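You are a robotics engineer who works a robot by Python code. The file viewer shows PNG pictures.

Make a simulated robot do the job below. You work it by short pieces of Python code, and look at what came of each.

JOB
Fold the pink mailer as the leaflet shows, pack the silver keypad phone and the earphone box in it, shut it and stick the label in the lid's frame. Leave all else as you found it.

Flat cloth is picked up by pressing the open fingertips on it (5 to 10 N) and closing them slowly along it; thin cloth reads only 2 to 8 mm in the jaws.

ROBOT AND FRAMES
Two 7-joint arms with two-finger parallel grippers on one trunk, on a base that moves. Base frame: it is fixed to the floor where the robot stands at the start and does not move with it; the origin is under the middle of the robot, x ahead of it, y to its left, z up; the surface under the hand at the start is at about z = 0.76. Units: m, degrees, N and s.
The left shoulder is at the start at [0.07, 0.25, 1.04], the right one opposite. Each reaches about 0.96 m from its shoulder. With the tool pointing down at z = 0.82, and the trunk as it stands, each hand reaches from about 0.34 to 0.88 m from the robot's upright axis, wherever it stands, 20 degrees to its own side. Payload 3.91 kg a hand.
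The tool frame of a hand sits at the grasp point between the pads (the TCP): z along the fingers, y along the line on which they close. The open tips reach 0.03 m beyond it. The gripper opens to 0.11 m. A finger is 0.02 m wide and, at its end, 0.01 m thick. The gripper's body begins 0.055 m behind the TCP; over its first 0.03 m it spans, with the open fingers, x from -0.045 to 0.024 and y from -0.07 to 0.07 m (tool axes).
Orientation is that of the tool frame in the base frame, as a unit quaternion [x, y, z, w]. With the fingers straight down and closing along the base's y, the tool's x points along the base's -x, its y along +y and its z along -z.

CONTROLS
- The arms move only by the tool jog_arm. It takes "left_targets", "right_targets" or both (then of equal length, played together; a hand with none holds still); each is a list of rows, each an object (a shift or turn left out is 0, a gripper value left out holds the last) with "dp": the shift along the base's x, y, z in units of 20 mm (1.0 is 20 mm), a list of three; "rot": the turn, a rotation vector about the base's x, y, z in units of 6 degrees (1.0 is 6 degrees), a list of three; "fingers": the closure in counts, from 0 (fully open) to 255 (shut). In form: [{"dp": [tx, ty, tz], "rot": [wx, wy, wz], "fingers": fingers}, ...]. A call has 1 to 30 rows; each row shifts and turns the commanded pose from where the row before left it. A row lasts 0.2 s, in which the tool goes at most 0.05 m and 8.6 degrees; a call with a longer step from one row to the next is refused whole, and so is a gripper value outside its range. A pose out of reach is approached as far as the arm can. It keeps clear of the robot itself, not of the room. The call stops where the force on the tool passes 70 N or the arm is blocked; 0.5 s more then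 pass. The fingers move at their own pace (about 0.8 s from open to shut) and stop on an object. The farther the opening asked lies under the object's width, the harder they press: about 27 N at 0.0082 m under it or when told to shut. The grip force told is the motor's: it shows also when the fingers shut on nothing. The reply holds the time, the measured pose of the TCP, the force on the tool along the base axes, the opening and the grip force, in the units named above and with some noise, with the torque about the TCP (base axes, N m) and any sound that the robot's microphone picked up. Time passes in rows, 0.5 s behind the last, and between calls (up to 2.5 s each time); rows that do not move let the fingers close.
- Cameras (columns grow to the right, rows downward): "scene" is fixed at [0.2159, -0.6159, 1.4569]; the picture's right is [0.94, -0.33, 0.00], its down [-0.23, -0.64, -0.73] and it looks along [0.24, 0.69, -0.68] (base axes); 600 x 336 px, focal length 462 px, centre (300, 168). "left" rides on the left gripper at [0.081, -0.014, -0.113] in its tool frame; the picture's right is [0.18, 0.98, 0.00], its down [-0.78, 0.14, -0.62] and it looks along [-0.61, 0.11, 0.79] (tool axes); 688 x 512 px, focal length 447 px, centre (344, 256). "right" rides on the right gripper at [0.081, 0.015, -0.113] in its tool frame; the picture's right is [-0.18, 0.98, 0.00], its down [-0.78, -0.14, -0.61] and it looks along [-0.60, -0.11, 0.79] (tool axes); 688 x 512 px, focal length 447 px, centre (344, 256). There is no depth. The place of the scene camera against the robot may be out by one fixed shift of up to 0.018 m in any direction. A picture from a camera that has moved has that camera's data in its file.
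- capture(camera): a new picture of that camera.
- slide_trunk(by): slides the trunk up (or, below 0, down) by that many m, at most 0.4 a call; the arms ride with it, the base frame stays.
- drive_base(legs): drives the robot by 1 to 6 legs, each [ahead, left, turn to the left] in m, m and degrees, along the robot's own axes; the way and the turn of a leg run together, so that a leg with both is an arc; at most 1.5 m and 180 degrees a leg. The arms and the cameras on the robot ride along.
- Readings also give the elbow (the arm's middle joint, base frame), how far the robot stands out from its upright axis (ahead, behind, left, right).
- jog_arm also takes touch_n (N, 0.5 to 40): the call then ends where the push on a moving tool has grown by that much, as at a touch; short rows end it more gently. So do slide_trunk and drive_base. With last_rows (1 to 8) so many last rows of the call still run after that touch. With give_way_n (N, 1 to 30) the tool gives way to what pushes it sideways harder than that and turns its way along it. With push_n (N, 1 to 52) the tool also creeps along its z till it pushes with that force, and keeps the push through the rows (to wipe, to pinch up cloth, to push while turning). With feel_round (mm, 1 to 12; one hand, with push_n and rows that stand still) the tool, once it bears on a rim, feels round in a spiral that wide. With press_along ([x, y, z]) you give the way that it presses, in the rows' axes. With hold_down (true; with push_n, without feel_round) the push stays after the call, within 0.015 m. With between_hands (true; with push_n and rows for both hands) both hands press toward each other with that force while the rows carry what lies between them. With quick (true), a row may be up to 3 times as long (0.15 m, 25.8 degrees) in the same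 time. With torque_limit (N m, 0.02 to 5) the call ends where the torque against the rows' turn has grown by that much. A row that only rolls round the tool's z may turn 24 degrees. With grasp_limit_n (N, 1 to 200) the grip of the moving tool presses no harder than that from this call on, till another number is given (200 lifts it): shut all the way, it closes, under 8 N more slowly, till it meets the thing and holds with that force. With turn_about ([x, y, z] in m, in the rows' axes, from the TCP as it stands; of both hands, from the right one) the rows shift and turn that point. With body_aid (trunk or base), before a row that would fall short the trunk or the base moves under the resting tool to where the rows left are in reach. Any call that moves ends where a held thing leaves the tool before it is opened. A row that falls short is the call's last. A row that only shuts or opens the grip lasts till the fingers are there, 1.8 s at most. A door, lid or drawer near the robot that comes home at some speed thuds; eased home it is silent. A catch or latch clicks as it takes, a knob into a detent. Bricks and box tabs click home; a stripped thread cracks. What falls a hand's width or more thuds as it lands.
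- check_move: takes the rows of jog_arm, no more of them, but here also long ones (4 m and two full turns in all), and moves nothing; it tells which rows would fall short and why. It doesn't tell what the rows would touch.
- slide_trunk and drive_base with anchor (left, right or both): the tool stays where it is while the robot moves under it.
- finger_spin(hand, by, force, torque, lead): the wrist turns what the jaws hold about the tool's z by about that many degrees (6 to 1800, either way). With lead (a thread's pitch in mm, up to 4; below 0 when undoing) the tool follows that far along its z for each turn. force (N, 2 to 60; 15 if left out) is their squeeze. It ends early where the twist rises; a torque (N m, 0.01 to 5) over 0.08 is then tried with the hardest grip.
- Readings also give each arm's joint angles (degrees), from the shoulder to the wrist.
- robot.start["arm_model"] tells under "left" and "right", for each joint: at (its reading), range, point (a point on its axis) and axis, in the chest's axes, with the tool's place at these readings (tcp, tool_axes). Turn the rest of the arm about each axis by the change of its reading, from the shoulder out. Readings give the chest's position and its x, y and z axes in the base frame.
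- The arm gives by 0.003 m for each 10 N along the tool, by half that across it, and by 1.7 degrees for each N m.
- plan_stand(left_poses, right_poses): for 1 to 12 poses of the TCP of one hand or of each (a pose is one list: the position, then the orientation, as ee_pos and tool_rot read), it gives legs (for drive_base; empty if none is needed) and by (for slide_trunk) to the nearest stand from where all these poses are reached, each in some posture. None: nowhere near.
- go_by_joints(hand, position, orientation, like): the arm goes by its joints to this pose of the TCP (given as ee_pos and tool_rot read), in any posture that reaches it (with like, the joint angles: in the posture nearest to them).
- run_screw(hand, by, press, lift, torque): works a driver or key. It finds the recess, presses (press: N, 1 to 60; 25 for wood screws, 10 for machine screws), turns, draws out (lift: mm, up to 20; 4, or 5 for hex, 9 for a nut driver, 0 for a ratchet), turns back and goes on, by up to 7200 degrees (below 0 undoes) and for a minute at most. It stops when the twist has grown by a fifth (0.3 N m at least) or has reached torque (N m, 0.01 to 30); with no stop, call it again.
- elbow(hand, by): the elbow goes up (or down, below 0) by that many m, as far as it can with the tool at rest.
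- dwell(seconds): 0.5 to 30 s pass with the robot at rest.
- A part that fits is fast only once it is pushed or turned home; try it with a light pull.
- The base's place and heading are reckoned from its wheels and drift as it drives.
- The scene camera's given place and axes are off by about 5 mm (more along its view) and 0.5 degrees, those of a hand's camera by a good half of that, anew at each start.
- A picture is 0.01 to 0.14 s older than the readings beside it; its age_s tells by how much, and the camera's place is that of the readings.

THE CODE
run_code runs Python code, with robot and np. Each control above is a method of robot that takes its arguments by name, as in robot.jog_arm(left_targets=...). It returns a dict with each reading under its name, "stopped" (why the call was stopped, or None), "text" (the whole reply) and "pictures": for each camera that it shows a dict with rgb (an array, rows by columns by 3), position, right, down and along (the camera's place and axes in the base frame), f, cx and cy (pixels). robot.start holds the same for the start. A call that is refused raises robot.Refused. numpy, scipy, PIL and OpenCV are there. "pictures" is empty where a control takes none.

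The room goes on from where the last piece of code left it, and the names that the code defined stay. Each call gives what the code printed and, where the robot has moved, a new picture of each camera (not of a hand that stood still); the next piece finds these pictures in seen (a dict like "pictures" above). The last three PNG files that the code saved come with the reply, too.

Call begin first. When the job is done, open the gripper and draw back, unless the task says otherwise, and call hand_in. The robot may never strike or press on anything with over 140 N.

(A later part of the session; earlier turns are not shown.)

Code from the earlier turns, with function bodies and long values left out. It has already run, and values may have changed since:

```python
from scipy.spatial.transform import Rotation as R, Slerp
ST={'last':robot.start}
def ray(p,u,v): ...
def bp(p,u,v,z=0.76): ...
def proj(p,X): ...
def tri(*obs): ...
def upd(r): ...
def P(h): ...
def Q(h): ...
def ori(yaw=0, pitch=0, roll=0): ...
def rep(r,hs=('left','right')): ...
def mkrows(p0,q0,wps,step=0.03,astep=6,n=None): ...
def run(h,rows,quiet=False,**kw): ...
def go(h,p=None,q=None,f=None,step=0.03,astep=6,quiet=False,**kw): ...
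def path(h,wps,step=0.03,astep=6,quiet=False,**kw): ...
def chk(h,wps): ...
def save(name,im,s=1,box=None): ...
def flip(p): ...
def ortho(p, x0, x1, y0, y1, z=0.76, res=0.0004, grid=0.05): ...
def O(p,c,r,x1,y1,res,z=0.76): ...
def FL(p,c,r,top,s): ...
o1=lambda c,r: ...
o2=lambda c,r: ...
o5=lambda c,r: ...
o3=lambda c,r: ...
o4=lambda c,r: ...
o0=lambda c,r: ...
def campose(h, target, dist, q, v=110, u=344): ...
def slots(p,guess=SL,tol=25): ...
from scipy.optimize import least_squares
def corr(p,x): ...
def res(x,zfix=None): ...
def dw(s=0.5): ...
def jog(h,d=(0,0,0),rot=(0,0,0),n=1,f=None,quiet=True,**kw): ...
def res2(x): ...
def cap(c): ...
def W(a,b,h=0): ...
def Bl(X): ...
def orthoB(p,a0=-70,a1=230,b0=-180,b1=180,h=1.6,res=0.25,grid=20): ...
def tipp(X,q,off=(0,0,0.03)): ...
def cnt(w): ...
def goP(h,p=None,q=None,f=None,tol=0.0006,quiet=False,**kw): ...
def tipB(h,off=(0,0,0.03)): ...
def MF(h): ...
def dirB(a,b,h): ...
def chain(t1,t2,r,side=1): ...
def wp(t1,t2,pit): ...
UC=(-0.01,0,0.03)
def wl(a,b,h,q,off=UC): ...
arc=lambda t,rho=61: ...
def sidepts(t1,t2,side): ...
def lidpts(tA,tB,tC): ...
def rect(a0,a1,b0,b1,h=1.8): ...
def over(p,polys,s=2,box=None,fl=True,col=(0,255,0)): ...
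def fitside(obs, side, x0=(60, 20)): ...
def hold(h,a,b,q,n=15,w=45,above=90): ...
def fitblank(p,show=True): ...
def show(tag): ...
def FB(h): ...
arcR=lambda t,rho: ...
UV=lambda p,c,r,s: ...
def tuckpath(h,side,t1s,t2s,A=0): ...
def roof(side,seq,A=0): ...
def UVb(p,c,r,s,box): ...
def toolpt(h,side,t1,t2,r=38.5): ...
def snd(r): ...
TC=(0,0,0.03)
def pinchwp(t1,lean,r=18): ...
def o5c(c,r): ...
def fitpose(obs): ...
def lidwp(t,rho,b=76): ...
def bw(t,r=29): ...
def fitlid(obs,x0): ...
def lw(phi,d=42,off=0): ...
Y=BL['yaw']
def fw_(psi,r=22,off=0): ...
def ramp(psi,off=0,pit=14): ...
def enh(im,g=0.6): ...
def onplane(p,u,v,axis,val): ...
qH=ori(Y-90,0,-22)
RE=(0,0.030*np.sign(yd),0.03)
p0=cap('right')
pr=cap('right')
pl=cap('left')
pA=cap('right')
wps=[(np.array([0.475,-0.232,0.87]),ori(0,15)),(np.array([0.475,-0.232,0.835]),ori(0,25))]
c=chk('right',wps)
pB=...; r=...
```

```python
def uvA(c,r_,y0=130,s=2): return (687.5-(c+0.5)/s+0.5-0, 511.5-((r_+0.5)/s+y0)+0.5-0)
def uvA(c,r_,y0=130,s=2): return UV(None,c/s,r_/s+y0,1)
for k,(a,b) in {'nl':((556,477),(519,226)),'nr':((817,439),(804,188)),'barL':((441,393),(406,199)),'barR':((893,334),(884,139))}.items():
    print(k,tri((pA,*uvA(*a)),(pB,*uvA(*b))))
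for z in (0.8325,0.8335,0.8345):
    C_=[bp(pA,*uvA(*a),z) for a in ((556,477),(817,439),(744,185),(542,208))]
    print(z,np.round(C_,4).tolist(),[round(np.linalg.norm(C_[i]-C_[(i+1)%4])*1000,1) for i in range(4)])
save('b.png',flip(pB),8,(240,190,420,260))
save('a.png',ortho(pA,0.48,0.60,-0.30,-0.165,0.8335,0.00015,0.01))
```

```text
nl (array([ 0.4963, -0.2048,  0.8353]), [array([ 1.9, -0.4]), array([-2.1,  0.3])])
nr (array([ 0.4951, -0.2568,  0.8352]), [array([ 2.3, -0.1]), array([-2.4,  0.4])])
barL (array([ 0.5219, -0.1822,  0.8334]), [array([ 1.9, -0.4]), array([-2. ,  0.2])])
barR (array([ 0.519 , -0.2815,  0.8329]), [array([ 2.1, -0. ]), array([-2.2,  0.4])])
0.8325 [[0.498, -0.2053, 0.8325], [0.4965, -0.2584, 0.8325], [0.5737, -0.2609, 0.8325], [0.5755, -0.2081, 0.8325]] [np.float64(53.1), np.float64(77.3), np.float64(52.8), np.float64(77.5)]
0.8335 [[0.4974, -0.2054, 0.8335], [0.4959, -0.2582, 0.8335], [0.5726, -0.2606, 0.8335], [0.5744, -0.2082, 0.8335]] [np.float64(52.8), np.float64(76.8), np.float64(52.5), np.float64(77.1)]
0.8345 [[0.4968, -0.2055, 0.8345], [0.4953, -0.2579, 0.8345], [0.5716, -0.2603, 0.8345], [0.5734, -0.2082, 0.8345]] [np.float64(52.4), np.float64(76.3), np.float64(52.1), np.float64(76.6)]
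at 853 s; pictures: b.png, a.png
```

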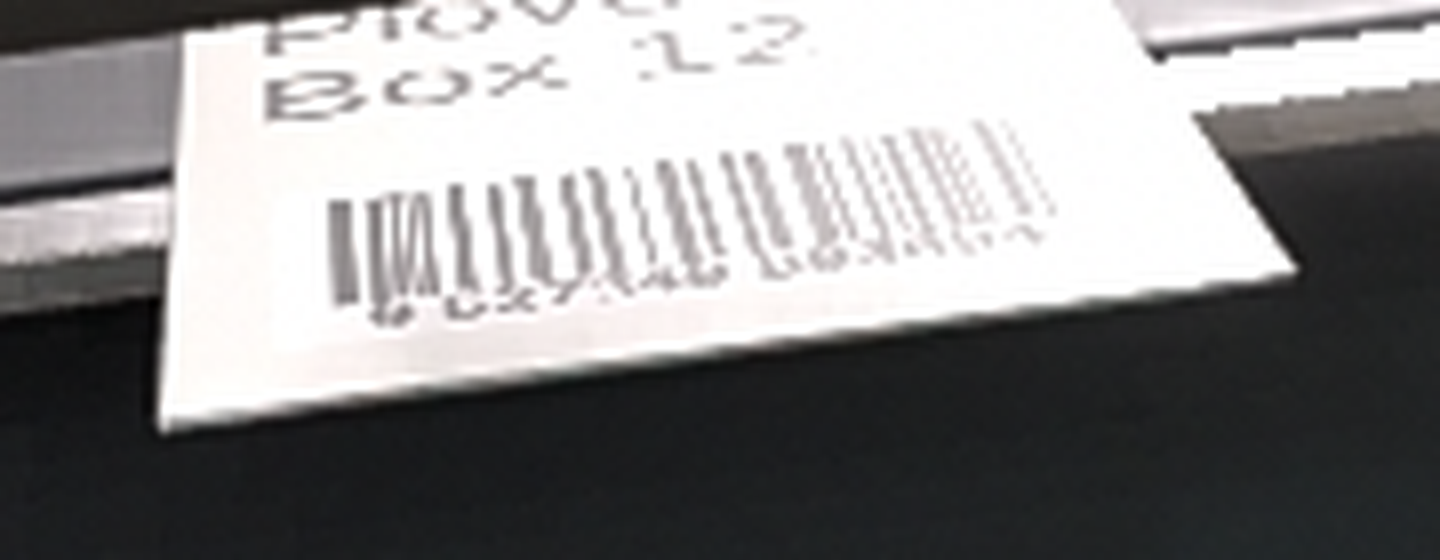

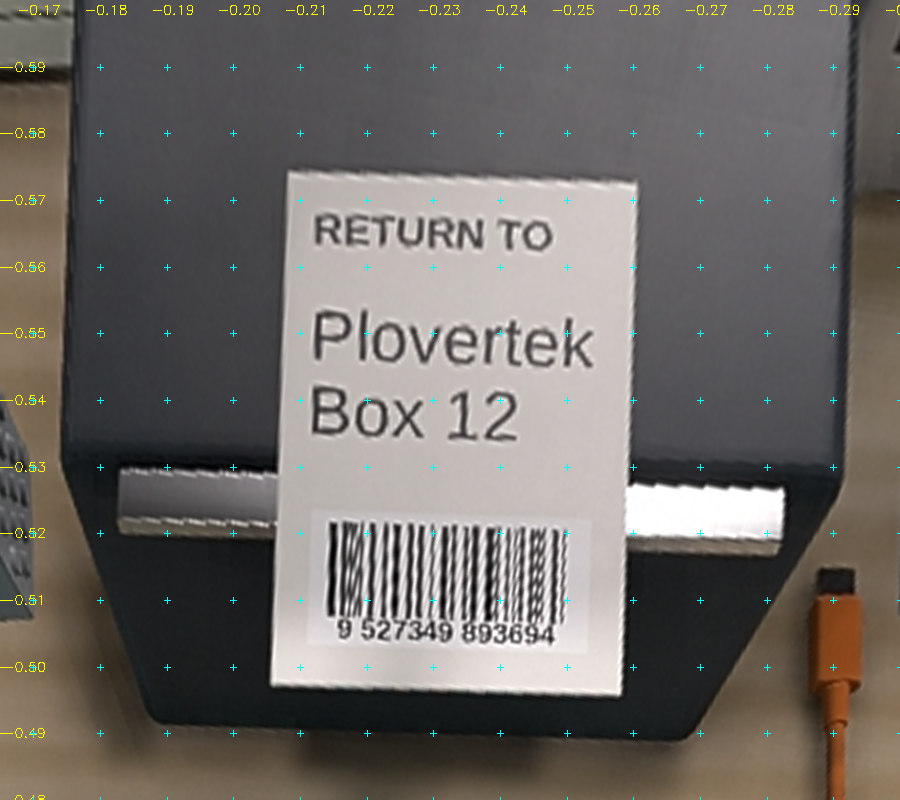

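```python
LY=-1.8; qL=ori(LY,0)
wps=[(np.array([0.475,-0.232,0.88]),ori(0,15)),(np.array([0.503,-0.2315,0.885]),qL,cnt(66))]
r=path('right',wps,step=0.02)
r=goP('right',[0.5060,-0.2317,0.875],qL,step=0.005); 
pA=cap('right'); save('a.png',enh(flip(pA),0.85),3,(140,170,560,400))
```

```text
t=854.7 stop=None
 r p=[ 0.501  -0.2308  0.8854] z=[-0.004  0.002 -1.   ] F=[0.8, 0.4, 0.8] T=[0.01, -0.05, -0.02] w=0.0660 g=0.0
t=857.9 stop=None
 r p=[ 0.5068 -0.2314  0.8757] z=[-0.008 -0.006 -1.   ] F=[0.0, 0.1, -0.1] T=[-0.01, -0.02, -0.01] w=0.0660 g=0.1
   err mm [0.8 0.3 0.7] tipB [  -6.2 -333.6   86.1]
at 858 s; pictures: scene, right, a.png
```

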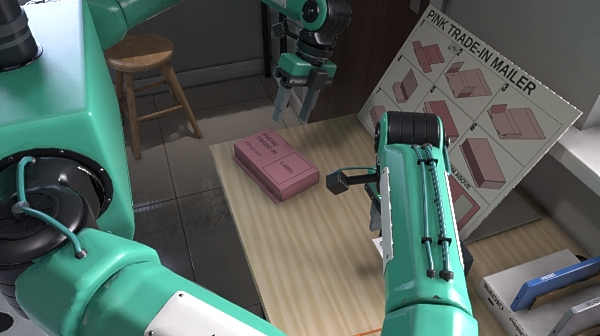

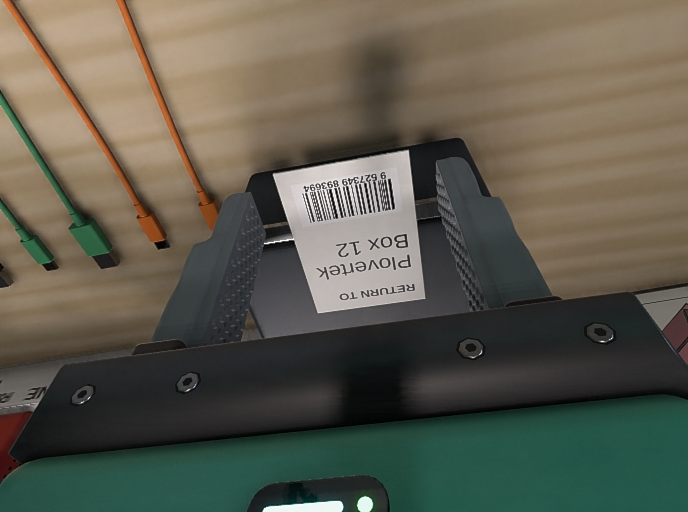

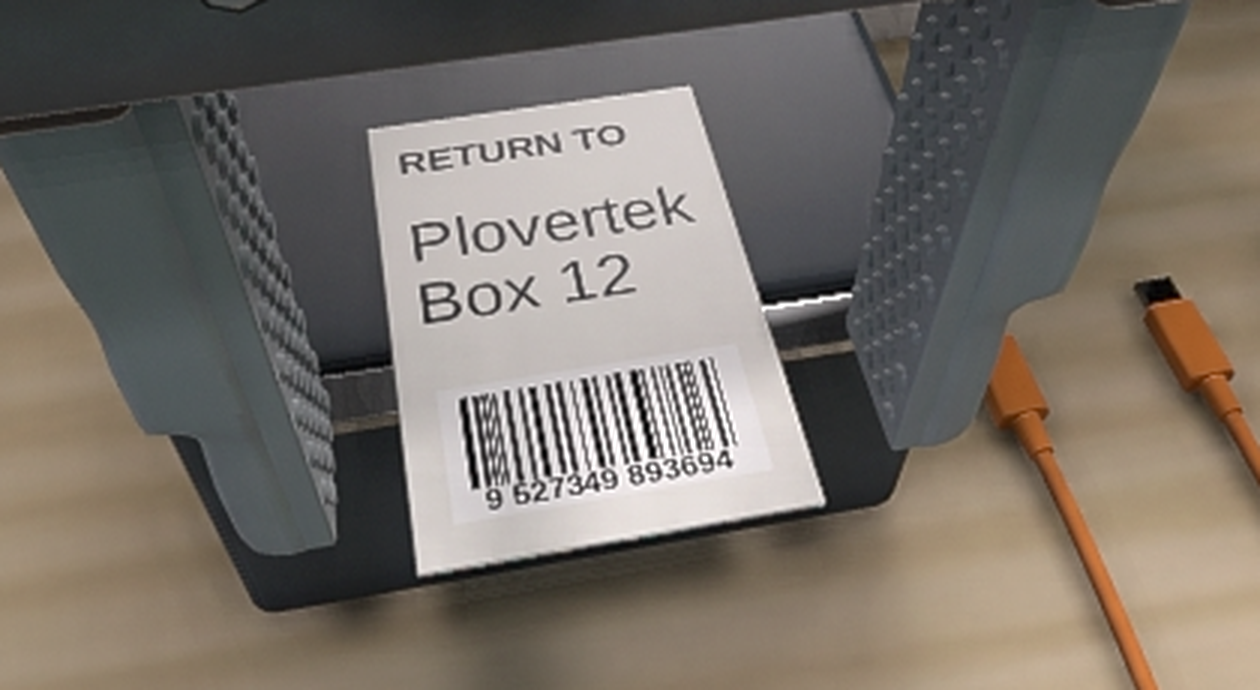

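```python
def uvC(c,r_,s,box): return (688-(box[0]+c/s)-0.5, 512-(box[1]+r_/s)-0.5)
LAB=np.array([[-38,26,0],[-38,-26,0],[38,-26,0],[38,26,0]])/1000.  # nl,nr,fr,fl
def fitlab(obs,x0,flat=False):
    def f(x):
        Rm=R.from_euler('zyx',[x[3],0 if flat else x[4],0 if flat else x[5]],degrees=True)
        return np.concatenate([proj(p,x[:3]+Rm.apply(LAB[i]))-np.array(uv) for p,i,uv in obs]+[[x[4]*1e-4,x[5]*1e-4]])
    s=least_squares(f,x0,x_scale=[.001,.001,.001,1,1,1]); return s.x,s.fun
bx=(140,170,560,400)
obs=[(pA,i,uvC(*c,3,bx)) for i,c in enumerate([(418,577),(826,504),(690,85),(367,130)])]
for fl in (False,True):
    x,f=fitlab(obs,[0.535,-0.233,0.835,-1.8,0,0],fl); print(np.round(x,4),np.round(f,1))
    Rm=R.from_euler('zyx',x[3:],degrees=True)
    print(np.round([Q('right').inv().apply(x[:3]+Rm.apply(l)-P('right'))*1000 for l in LAB],1).tolist())
# finger tip corners seen vs. model
w=ST['right_width']
for nm,pt,c in (('L near',(0.01,w/2,0.03),(335,545)),('R near',(0.01,-w/2,0.03),(893,448)),('R far',(-0.01,-w/2,0.03),(846,322))):
    print(nm,np.round(proj(pA,P('right')+Q('right').apply(pt)),1),np.round(uvC(*c,3,bx),1))
```

```text
[ 0.5341 -0.2311  0.8348 -1.8781 -0.1498 -0.1845] [-0.  -0.   0.   0.  -0.1 -0.   0.1 -0.  -0.  -0. ]
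[[10.5, 27.4, 41.0], [10.3, -24.6, 41.1], [-65.7, -24.3, 40.3], [-65.5, 27.7, 40.2]]
[ 0.534  -0.2311  0.835  -1.8557  0.      0.    ] [ 0.   0.1 -0.1  0.  -0.1 -0.2  0.2  0.   0.   0. ]
[[10.7, 27.3, 40.6], [10.4, -24.7, 40.9], [-65.6, -24.2, 40.3], [-65.3, 27.8, 40.0]]
L near [428.1 161.3] [435.8 159.8]
R near [246.6 192.4] [249.8 192.2]
R far [262.8 236.2] [265.5 234.2]
at 858 s; pictures: none, as the robot has not moved
```

```python
pT=np.array([0.5063,-0.2315,0.8605])
r=goP('right',pT,qL,step=0.003); print(snd(r))
r=jog('right',n=3,f=cnt(57)); dw(0.5); print(ST['right_width'],ST['right_gripper_force'],MF('right'))
pA=cap('right'); save('a.png',enh(flip(pA),0.85),3,(140,150,560,380))
```

```text
t=861.5 stop=None
 r p=[ 0.5052 -0.2316  0.8614] z=[-0.002 -0.004 -1.   ] F=[0.1, 0.2, -0.3] T=[0.01, 0.01, -0.01] w=0.0660 g=0.0
   err mm [-1.1 -0.1  0.9] tipB [  -7.6 -333.3   71.8]
[]
0.0568 0.0 [-0.05 -0.17 -0.3 ]
at 863 s; pictures: scene, right, a.png
```

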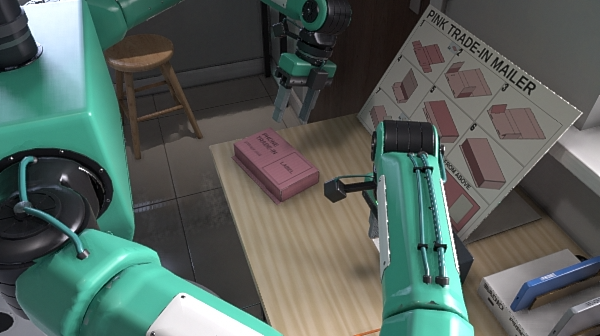

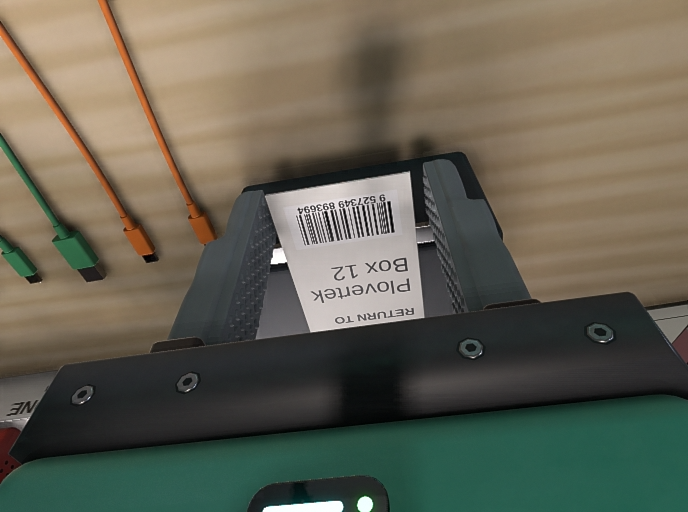

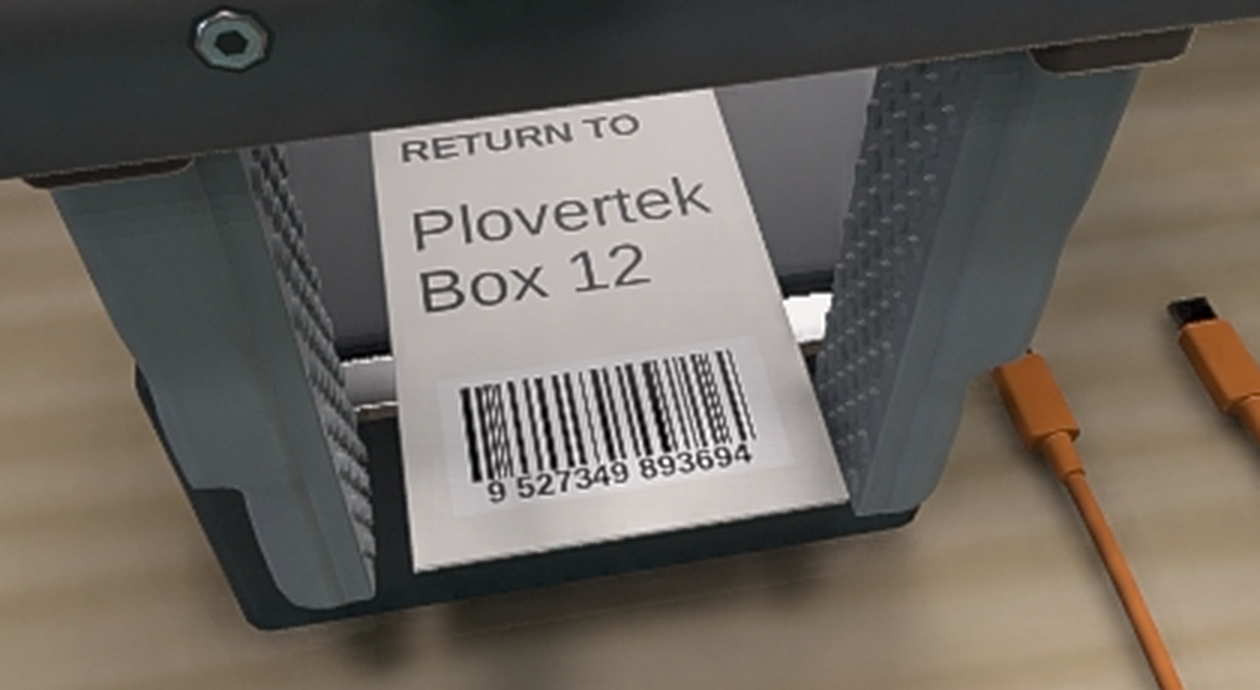

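```python
def toolpt(p,h,uv,z):
    o,d=ray(p,*uv); o=Q(h).inv().apply(o-P(h)); d=Q(h).inv().apply(d); return (o+d*(z/1000-o[2])/d[2])*1000
bx=(140,150,560,380)
for z in (25,26.5,28):
    a=toolpt(pA,'right',uvC(415,573,3,bx),z); b=toolpt(pA,'right',uvC(850,500,3,bx),z); print(z,np.round(a,1),np.round(b,1),np.linalg.norm(a-b))
for z in (28,29,30,31):
    a=toolpt(pA,'right',uvC(376,595,3,bx),z); b=toolpt(pA,'right',uvC(855,516,3,bx),z); print('pads',z,np.round(a,1),np.round(b,1),np.linalg.norm(a-b))
```

```text
25 [10.5 26.1 25. ] [ 10.6 -25.1  25. ] 51.14808196799011
26.5 [ 9.7 26.2 26.5] [  9.8 -25.6  26.5] 51.706993825662195
28 [ 8.8 26.3 28. ] [  9. -26.  28.] 52.26590568333426
pads 28 [10.8 30.9 28. ] [ 11.2 -26.   28. ] 56.86443532637854
pads 29 [10.3 31.  29. ] [ 10.7 -26.3  29. ] 57.26982652443538
pads 30 [ 9.7 31.1 30. ] [ 10.1 -26.6  30. ] 57.675217722492235
pads 31 [ 9.2 31.2 31. ] [  9.6 -26.9  31. ] 58.080608920549075
at 863 s; pictures: none, as the robot has not moved
```

```python
pT=P('right')+np.array([0.0005,-0.0018,-0.002])
r=goP('right',pT,qL,step=0.002); print(snd(r))
pA=cap('right'); save('a.png',enh(flip(pA),0.85),3,(140,150,560,380))
```

```text
t=865.9 stop=None
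 r p=[ 0.5067 -0.2327  0.8597] z=[ 0.004 -0.004 -1.   ] F=[-0.5, -0.7, 0.2] T=[0.01, -0.02, -0.01] w=0.0569 g=0.0
   err mm [1.  0.8 0.3] tipB [  -6.3 -334.8   70.1]
[]
at 866 s; pictures: scene, right, a.png
```

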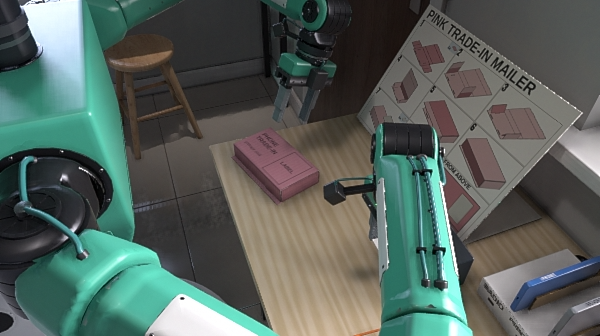

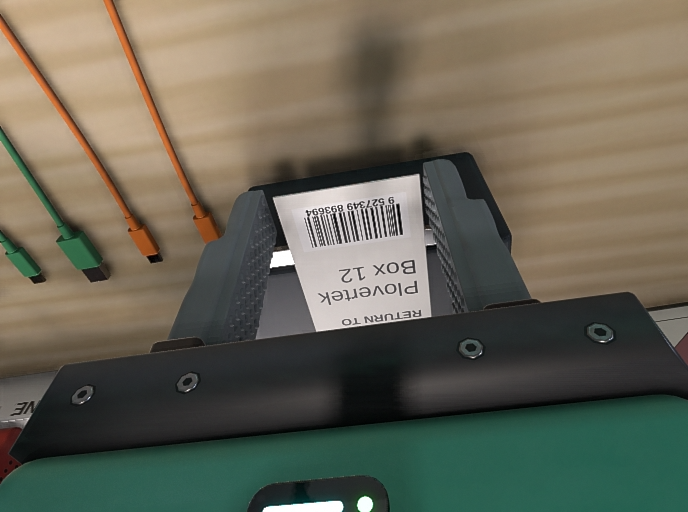

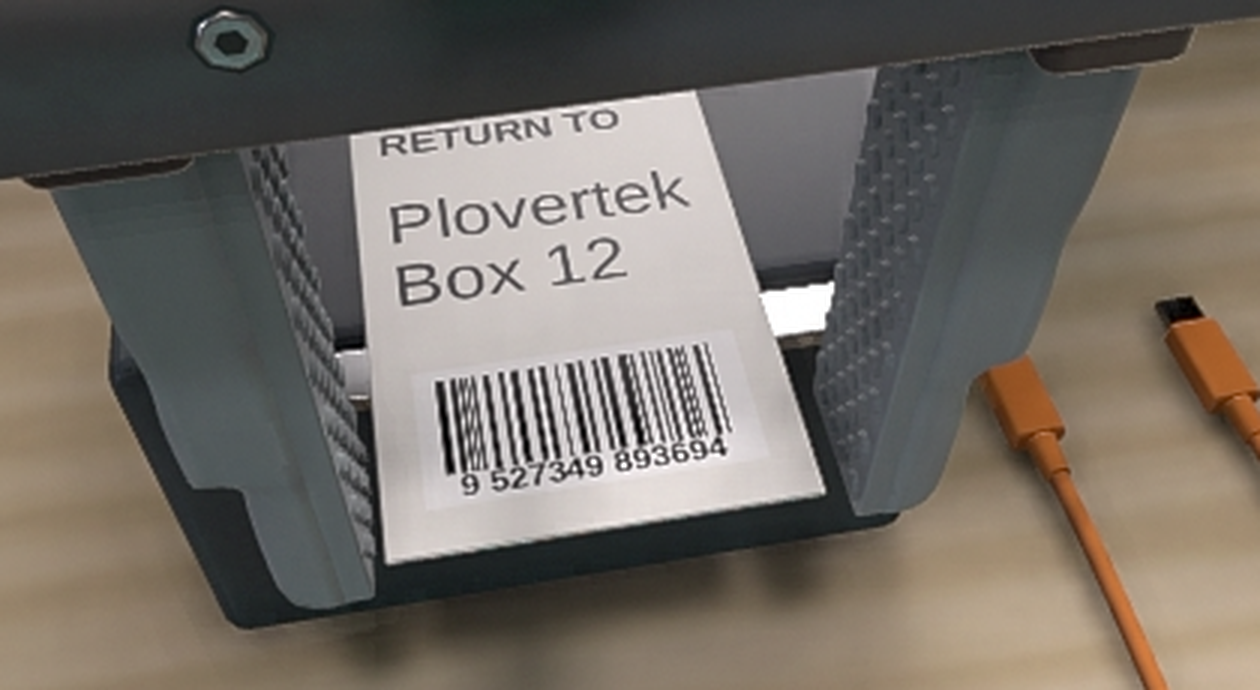

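```python
r=jog('right',n=4,f=cnt(50)); print(snd(r)); r=dw(0.7); print(ST['right_width'],ST['right_gripper_force'],MF('right'),snd(r))
pA=cap('right'); save('a.png',enh(flip(pA),0.85),3,(140,150,560,380))
```

```text
[]
0.0517 4.3 [ 0.5  -0.09  0.  ] []
at 868 s; pictures: scene, right, a.png
```

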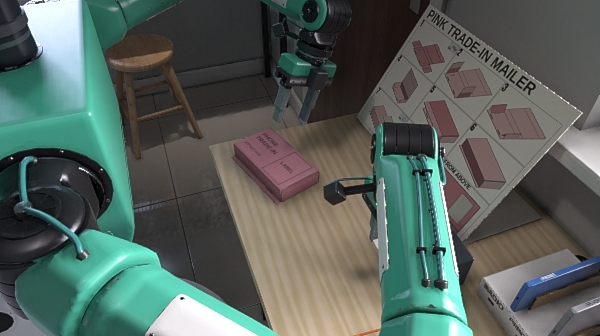

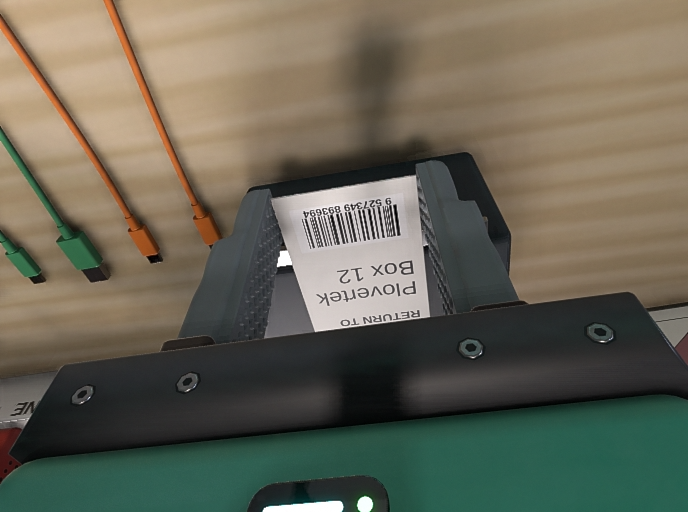

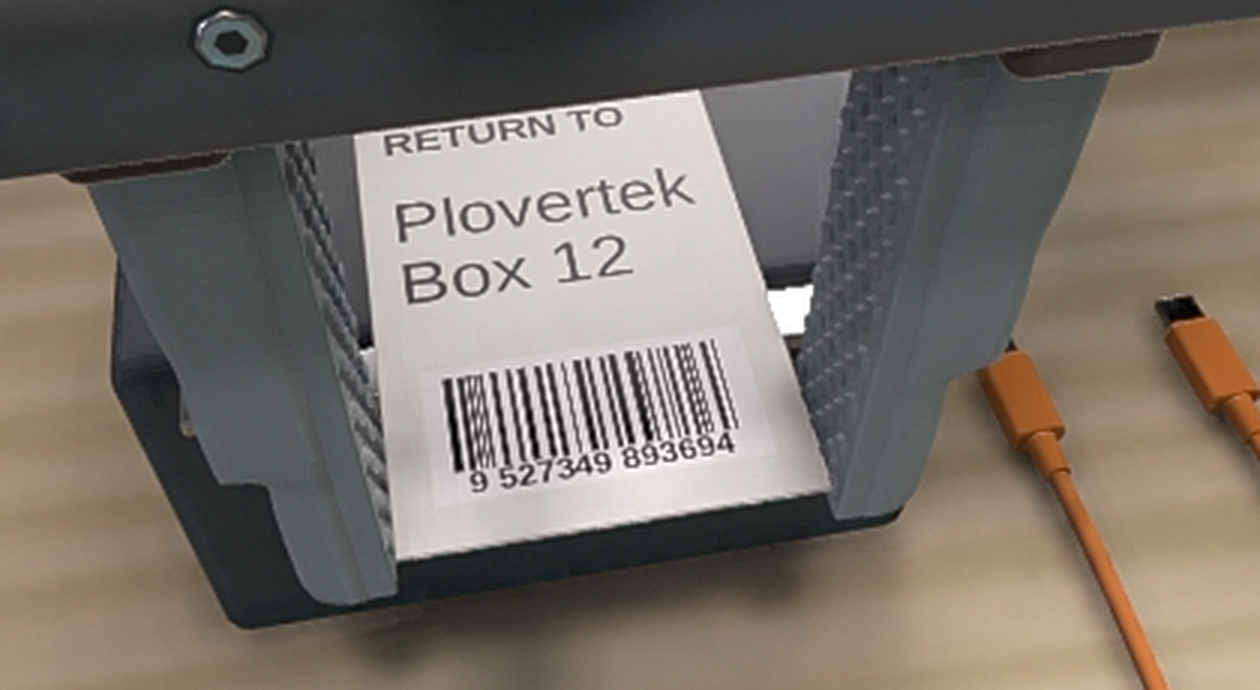

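```python
r=jog('right',(-0.008,0,0.003),n=8); print(snd(r)); r=dw(0.5); print(P('right'),ST['right_width'],ST['right_gripper_force'],MF('right'),snd(r))
pA=cap('right'); save('a.png',enh(flip(pA),0.85),3,(140,150,560,380))
```

```text
[]
[ 0.499  -0.2326  0.861 ] 0.0517 5.0 [ 0.26 -0.17  0.3 ] []
at 870 s; pictures: scene, right, a.png
```

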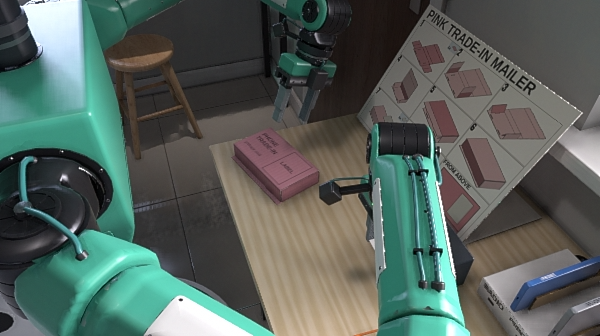

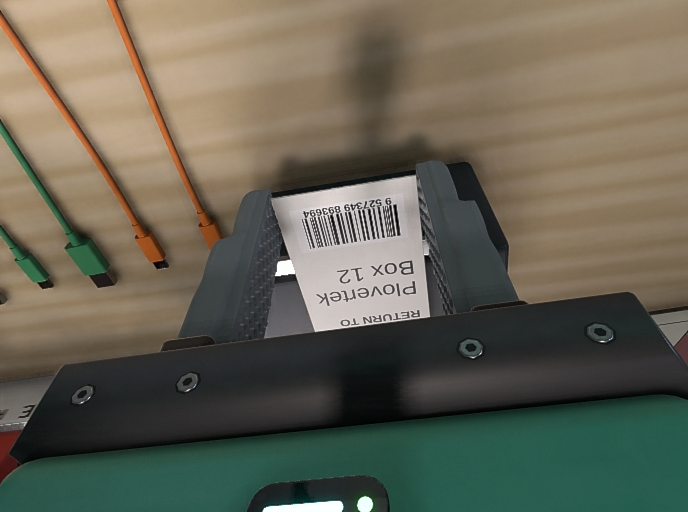

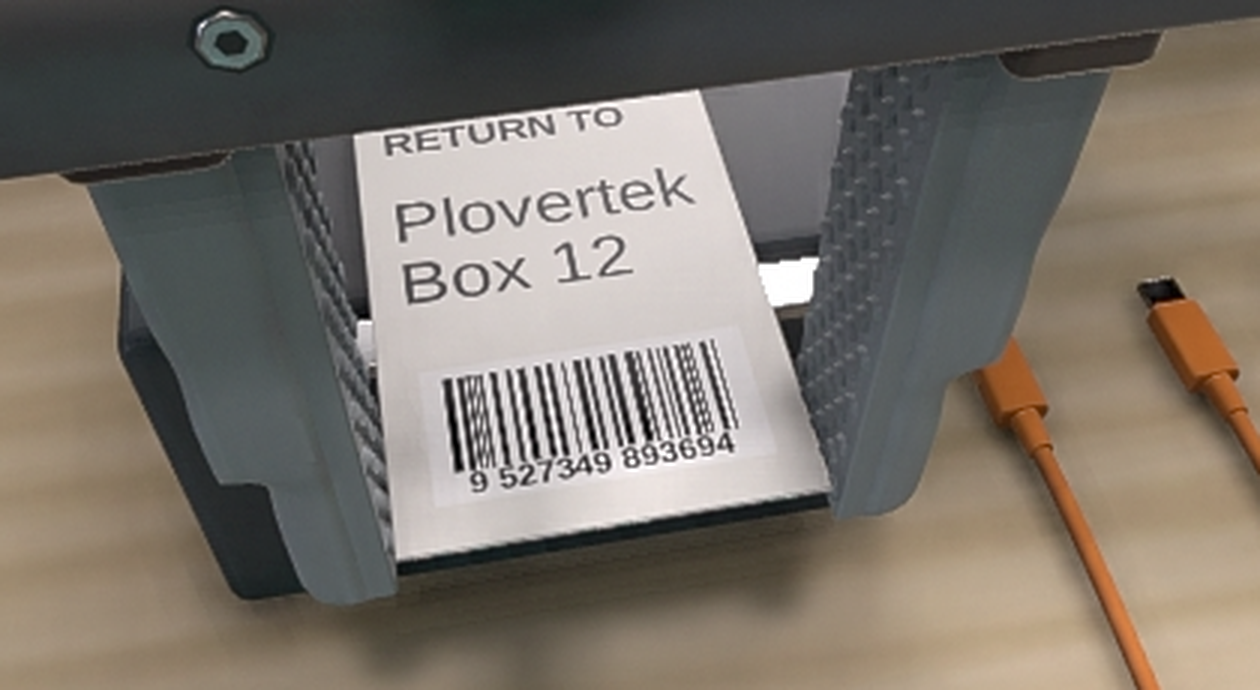

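```python
r=jog('right',(-0.004,0,0.020),n=8); print(snd(r)); r=dw(0.5); print(P('right'),ST['right_width'],ST['right_gripper_force'],MF('right'),snd(r))
pA=cap('right'); save('a.png',enh(flip(pA),0.85),3,(140,150,560,380))
qv=ori(Y-90,0)
wps=[wl(10,-20,110,qv,TC)+(0,),wl(0,-55,85,qv,TC)]
c=chk('left',wps)
r=path('left',wps,step=0.02); dw(0.5)
pl=cap('left'); save('l.png',enh(flip(pl),0.8),2,(0,140,688,512))
```

```text
[]
[ 0.4946 -0.2342  0.8826] 0.0517 4.8 [-0.18  0.17 -0.12] []
every row is in reach
t=875.0 stop=None
 l p=[0.4329 0.0379 0.8754] z=[ 0.    -0.003 -1.   ] F=[0.1, 0.2, -1.1] T=[0.02, 0.02, -0.01] w=0.1096 g=0.2
at 876 s; pictures: scene, right, left, a.png, l.png
```

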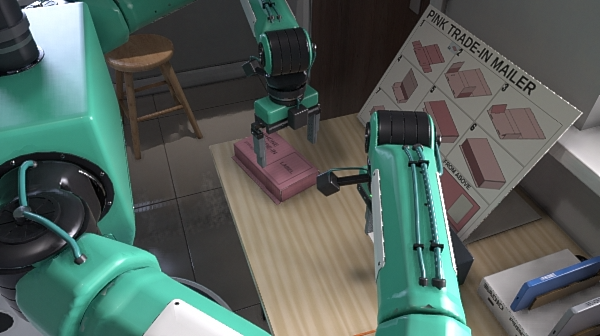

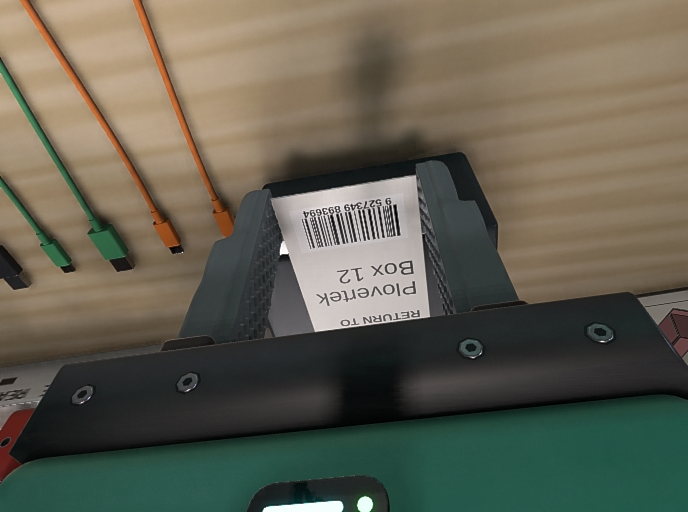

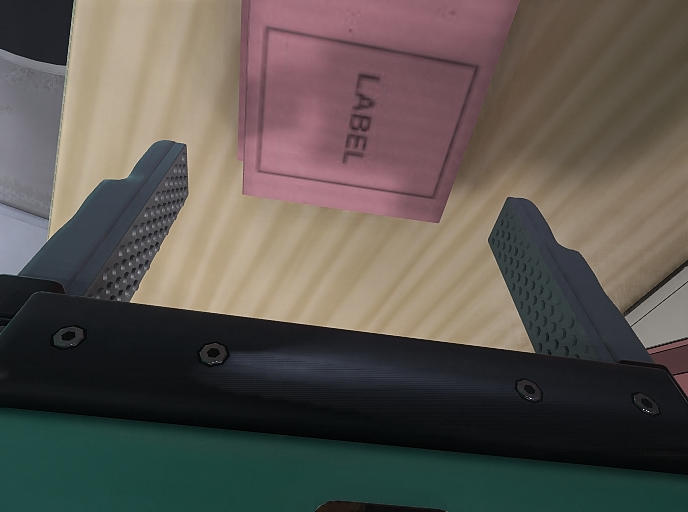

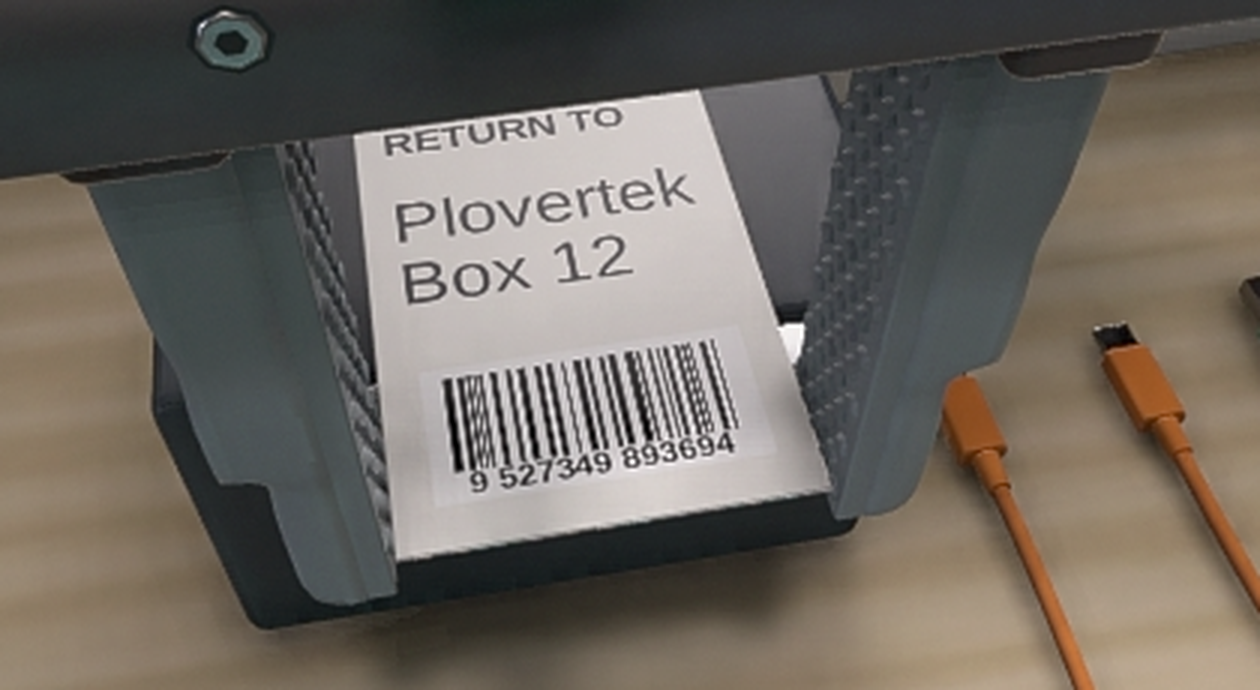

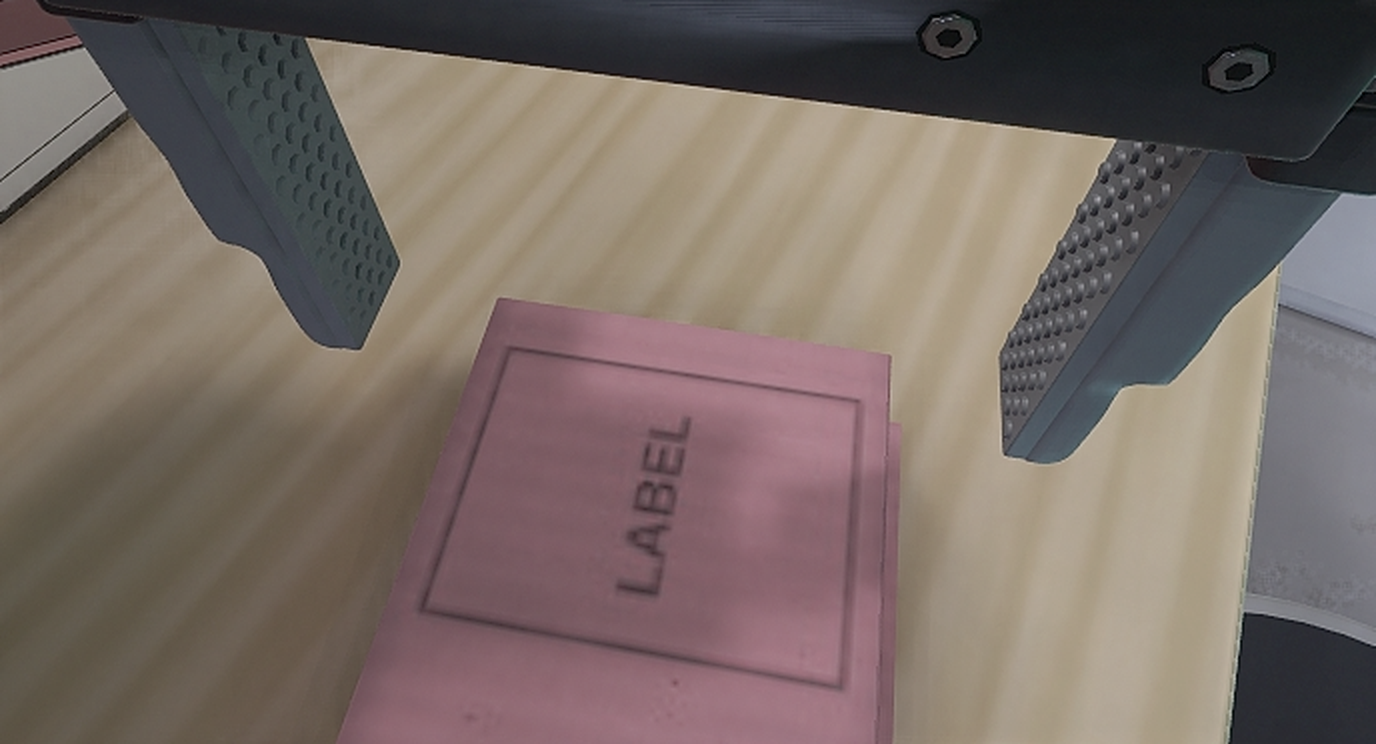

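```python
bx=(0,140,688,512)
FR=[onplane(pl,*uvC(*c,2,bx),2,36.0) for c in ((843,687),(860,401),(508,348),(421,610))]  # nl,nr,fr,fl
FR=np.array(FR); print(np.round(FR,1)); print(FR.mean(0),[round(np.linalg.norm(FR[i]-FR[(i+1)%4]),1) for i in range(4)])
da=(FR[2]+FR[3]-FR[0]-FR[1]); db=(FR[0]+FR[3]-FR[1]-FR[2]); print(np.degrees(np.arctan2(da[1],da[0])),np.degrees(np.arctan2(-db[0],db[1])))
for c in ((499,297),(891,355)): print(np.round(onplane(pl,*uvC(*c,2,bx),2,36.0),1))
bx=(140,150,560,380)
for z in (24,25,26):
    a=toolpt(pA,'right',uvC(398,560,3,bx),z); b=toolpt(pA,'right',uvC(830,491,3,bx),z); c=toolpt(pA,'right',uvC(354,133,3,bx),z); d=toolpt(pA,'right',uvC(699,91,3,bx),z)
    print(z,np.round(a,1),np.round(b,1),np.round(np.linalg.norm(a-b),1),np.round(c,1),np.round(d,1))
qv2=ori(Y-90,20)
wps=[wl(0,10,100,qv,TC),wl(5,70,75,qv2,TC)]
c=chk('left',wps)
r=path('left',wps,step=0.02); dw(0.5)
pl=cap('left'); save('l.png',enh(flip(pl),0.8),2,(0,140,688,512))
```

```text
[[-39.5 -15.5  36. ]
 [-39.1 -76.8  36. ]
 [ 45.4 -75.6  36. ]
 [ 44.4 -14.4  36. ]]
[  2.7769 -45.5775  36.    ] [np.float64(61.3), np.float64(84.5), np.float64(61.2), np.float64(83.9)]
0.7516580632323184 0.6663452710011561
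[ 52.1 -89.5  36. ]
[-45.8 -90.5  36. ]
24 [ 8.5 26.7 24. ] [  9.  -24.9  24. ] 51.5 [-63.   26.7  24. ] [-62.3 -25.3  24. ]
25 [ 7.9 26.7 25. ] [  8.4 -25.2  25. ] 51.9 [-64.1  26.8  25. ] [-63.4 -25.6  25. ]
26 [ 7.4 26.8 26. ] [  7.9 -25.5  26. ] 52.3 [-65.2  26.9  26. ] [-64.4 -25.9  26. ]
every row is in reach
t=877.7 stop=None
 l p=[0.3989 0.1694 0.8629] z=[ 0.102 -0.325 -0.94 ] F=[0.3, 0.3, 0.0] T=[0.0, 0.04, -0.01] w=0.1096 g=0.1
at 878 s; pictures: scene, left, l.png
```

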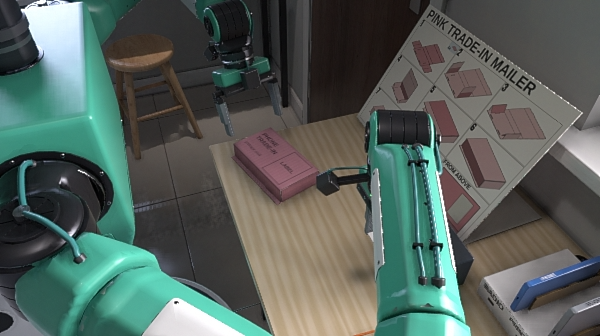

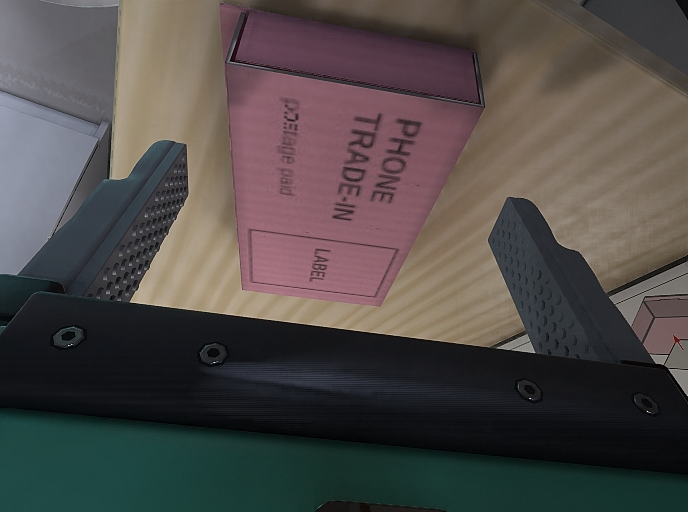

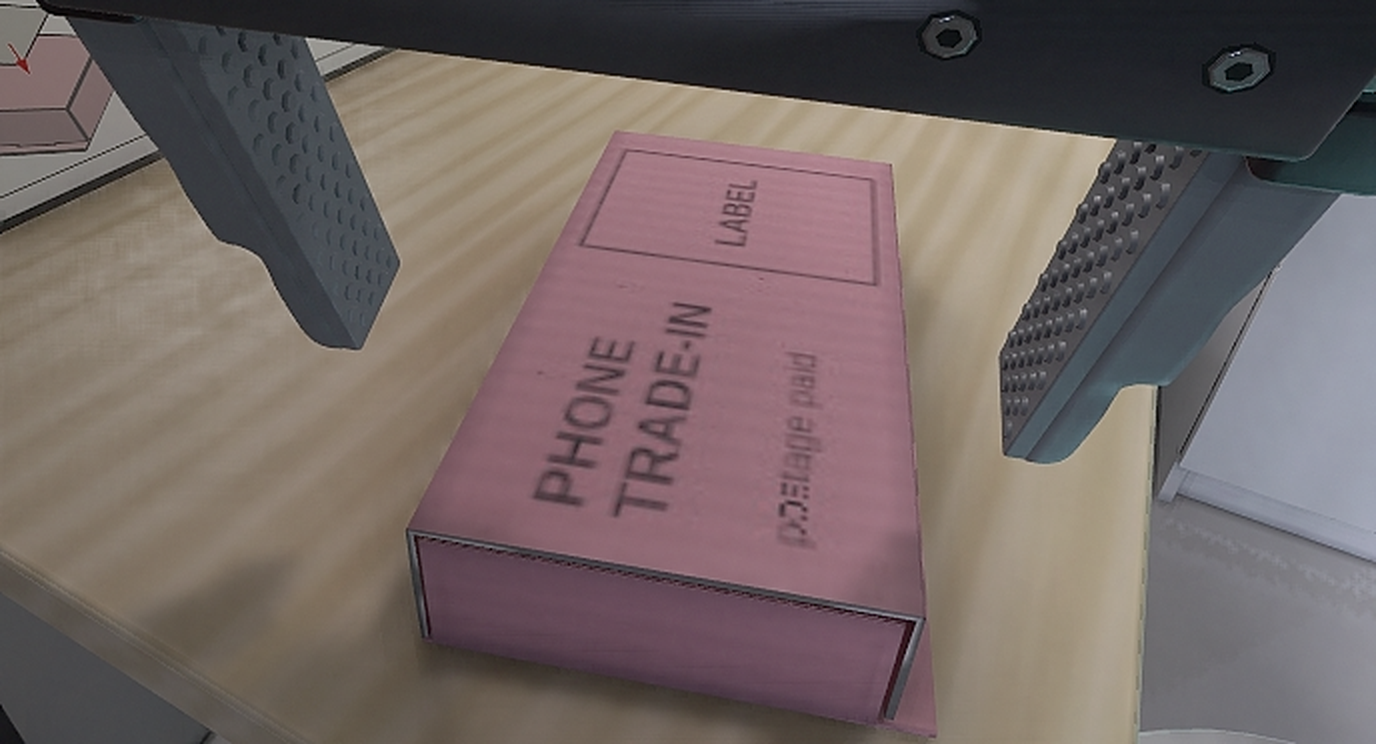

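```python
LC0=(-0.0299,0.0007,0.0252)
qP=ori(Y+0.7,0)
wps=[(P('right')+[-0.02,0.0,0.004],None),wl(-5,-200,90,ori(8,0),LC0),wl(2.8,-60,70,qP,LC0),wl(2.8,-45.6,60,qP,LC0)]
c=chk('right',[(w[0],w[1] if w[1] is not None else Q('right')) for w in wps])
r=path('right',wps,step=0.012,astep=2); print(snd(r))
if not r['stopped']:
    r=goP('right',*wl(2.8,-45.6,51,qP,LC0),step=0.003)
print(ST['right_width'],ST['right_gripper_force'],tipB('right',LC0))
pA=cap('right'); save('a.png',enh(flip(pA),0.85),3,(120,150,580,420))
pl=cap('left'); save('l.png',enh(flip(pl),0.8),4,(230,150,520,320))
```

```text
every row is in reach
t=884.8 stop=None
 r p=[0.4039 0.0377 0.8447] z=[-0.004  0.001 -1.   ] F=[0.3, 0.3, -0.4] T=[0.03, -0.02, 0.05] w=0.0517 g=5.2
[]
t=887.7 stop=None
 r p=[0.4067 0.0377 0.8366] z=[ 0.008  0.001 -1.   ] F=[0.9, 0.4, -0.9] T=[-0.01, 0.0, -0.01] w=0.0517 g=4.7
   err mm [1.6 0.1 0.8] tipB [-25.3 -47.1  47. ]
0.0517 4.7 [  4.5361 -45.8995  52.0363]
at 888 s; pictures: scene, right, a.png, l.png
```

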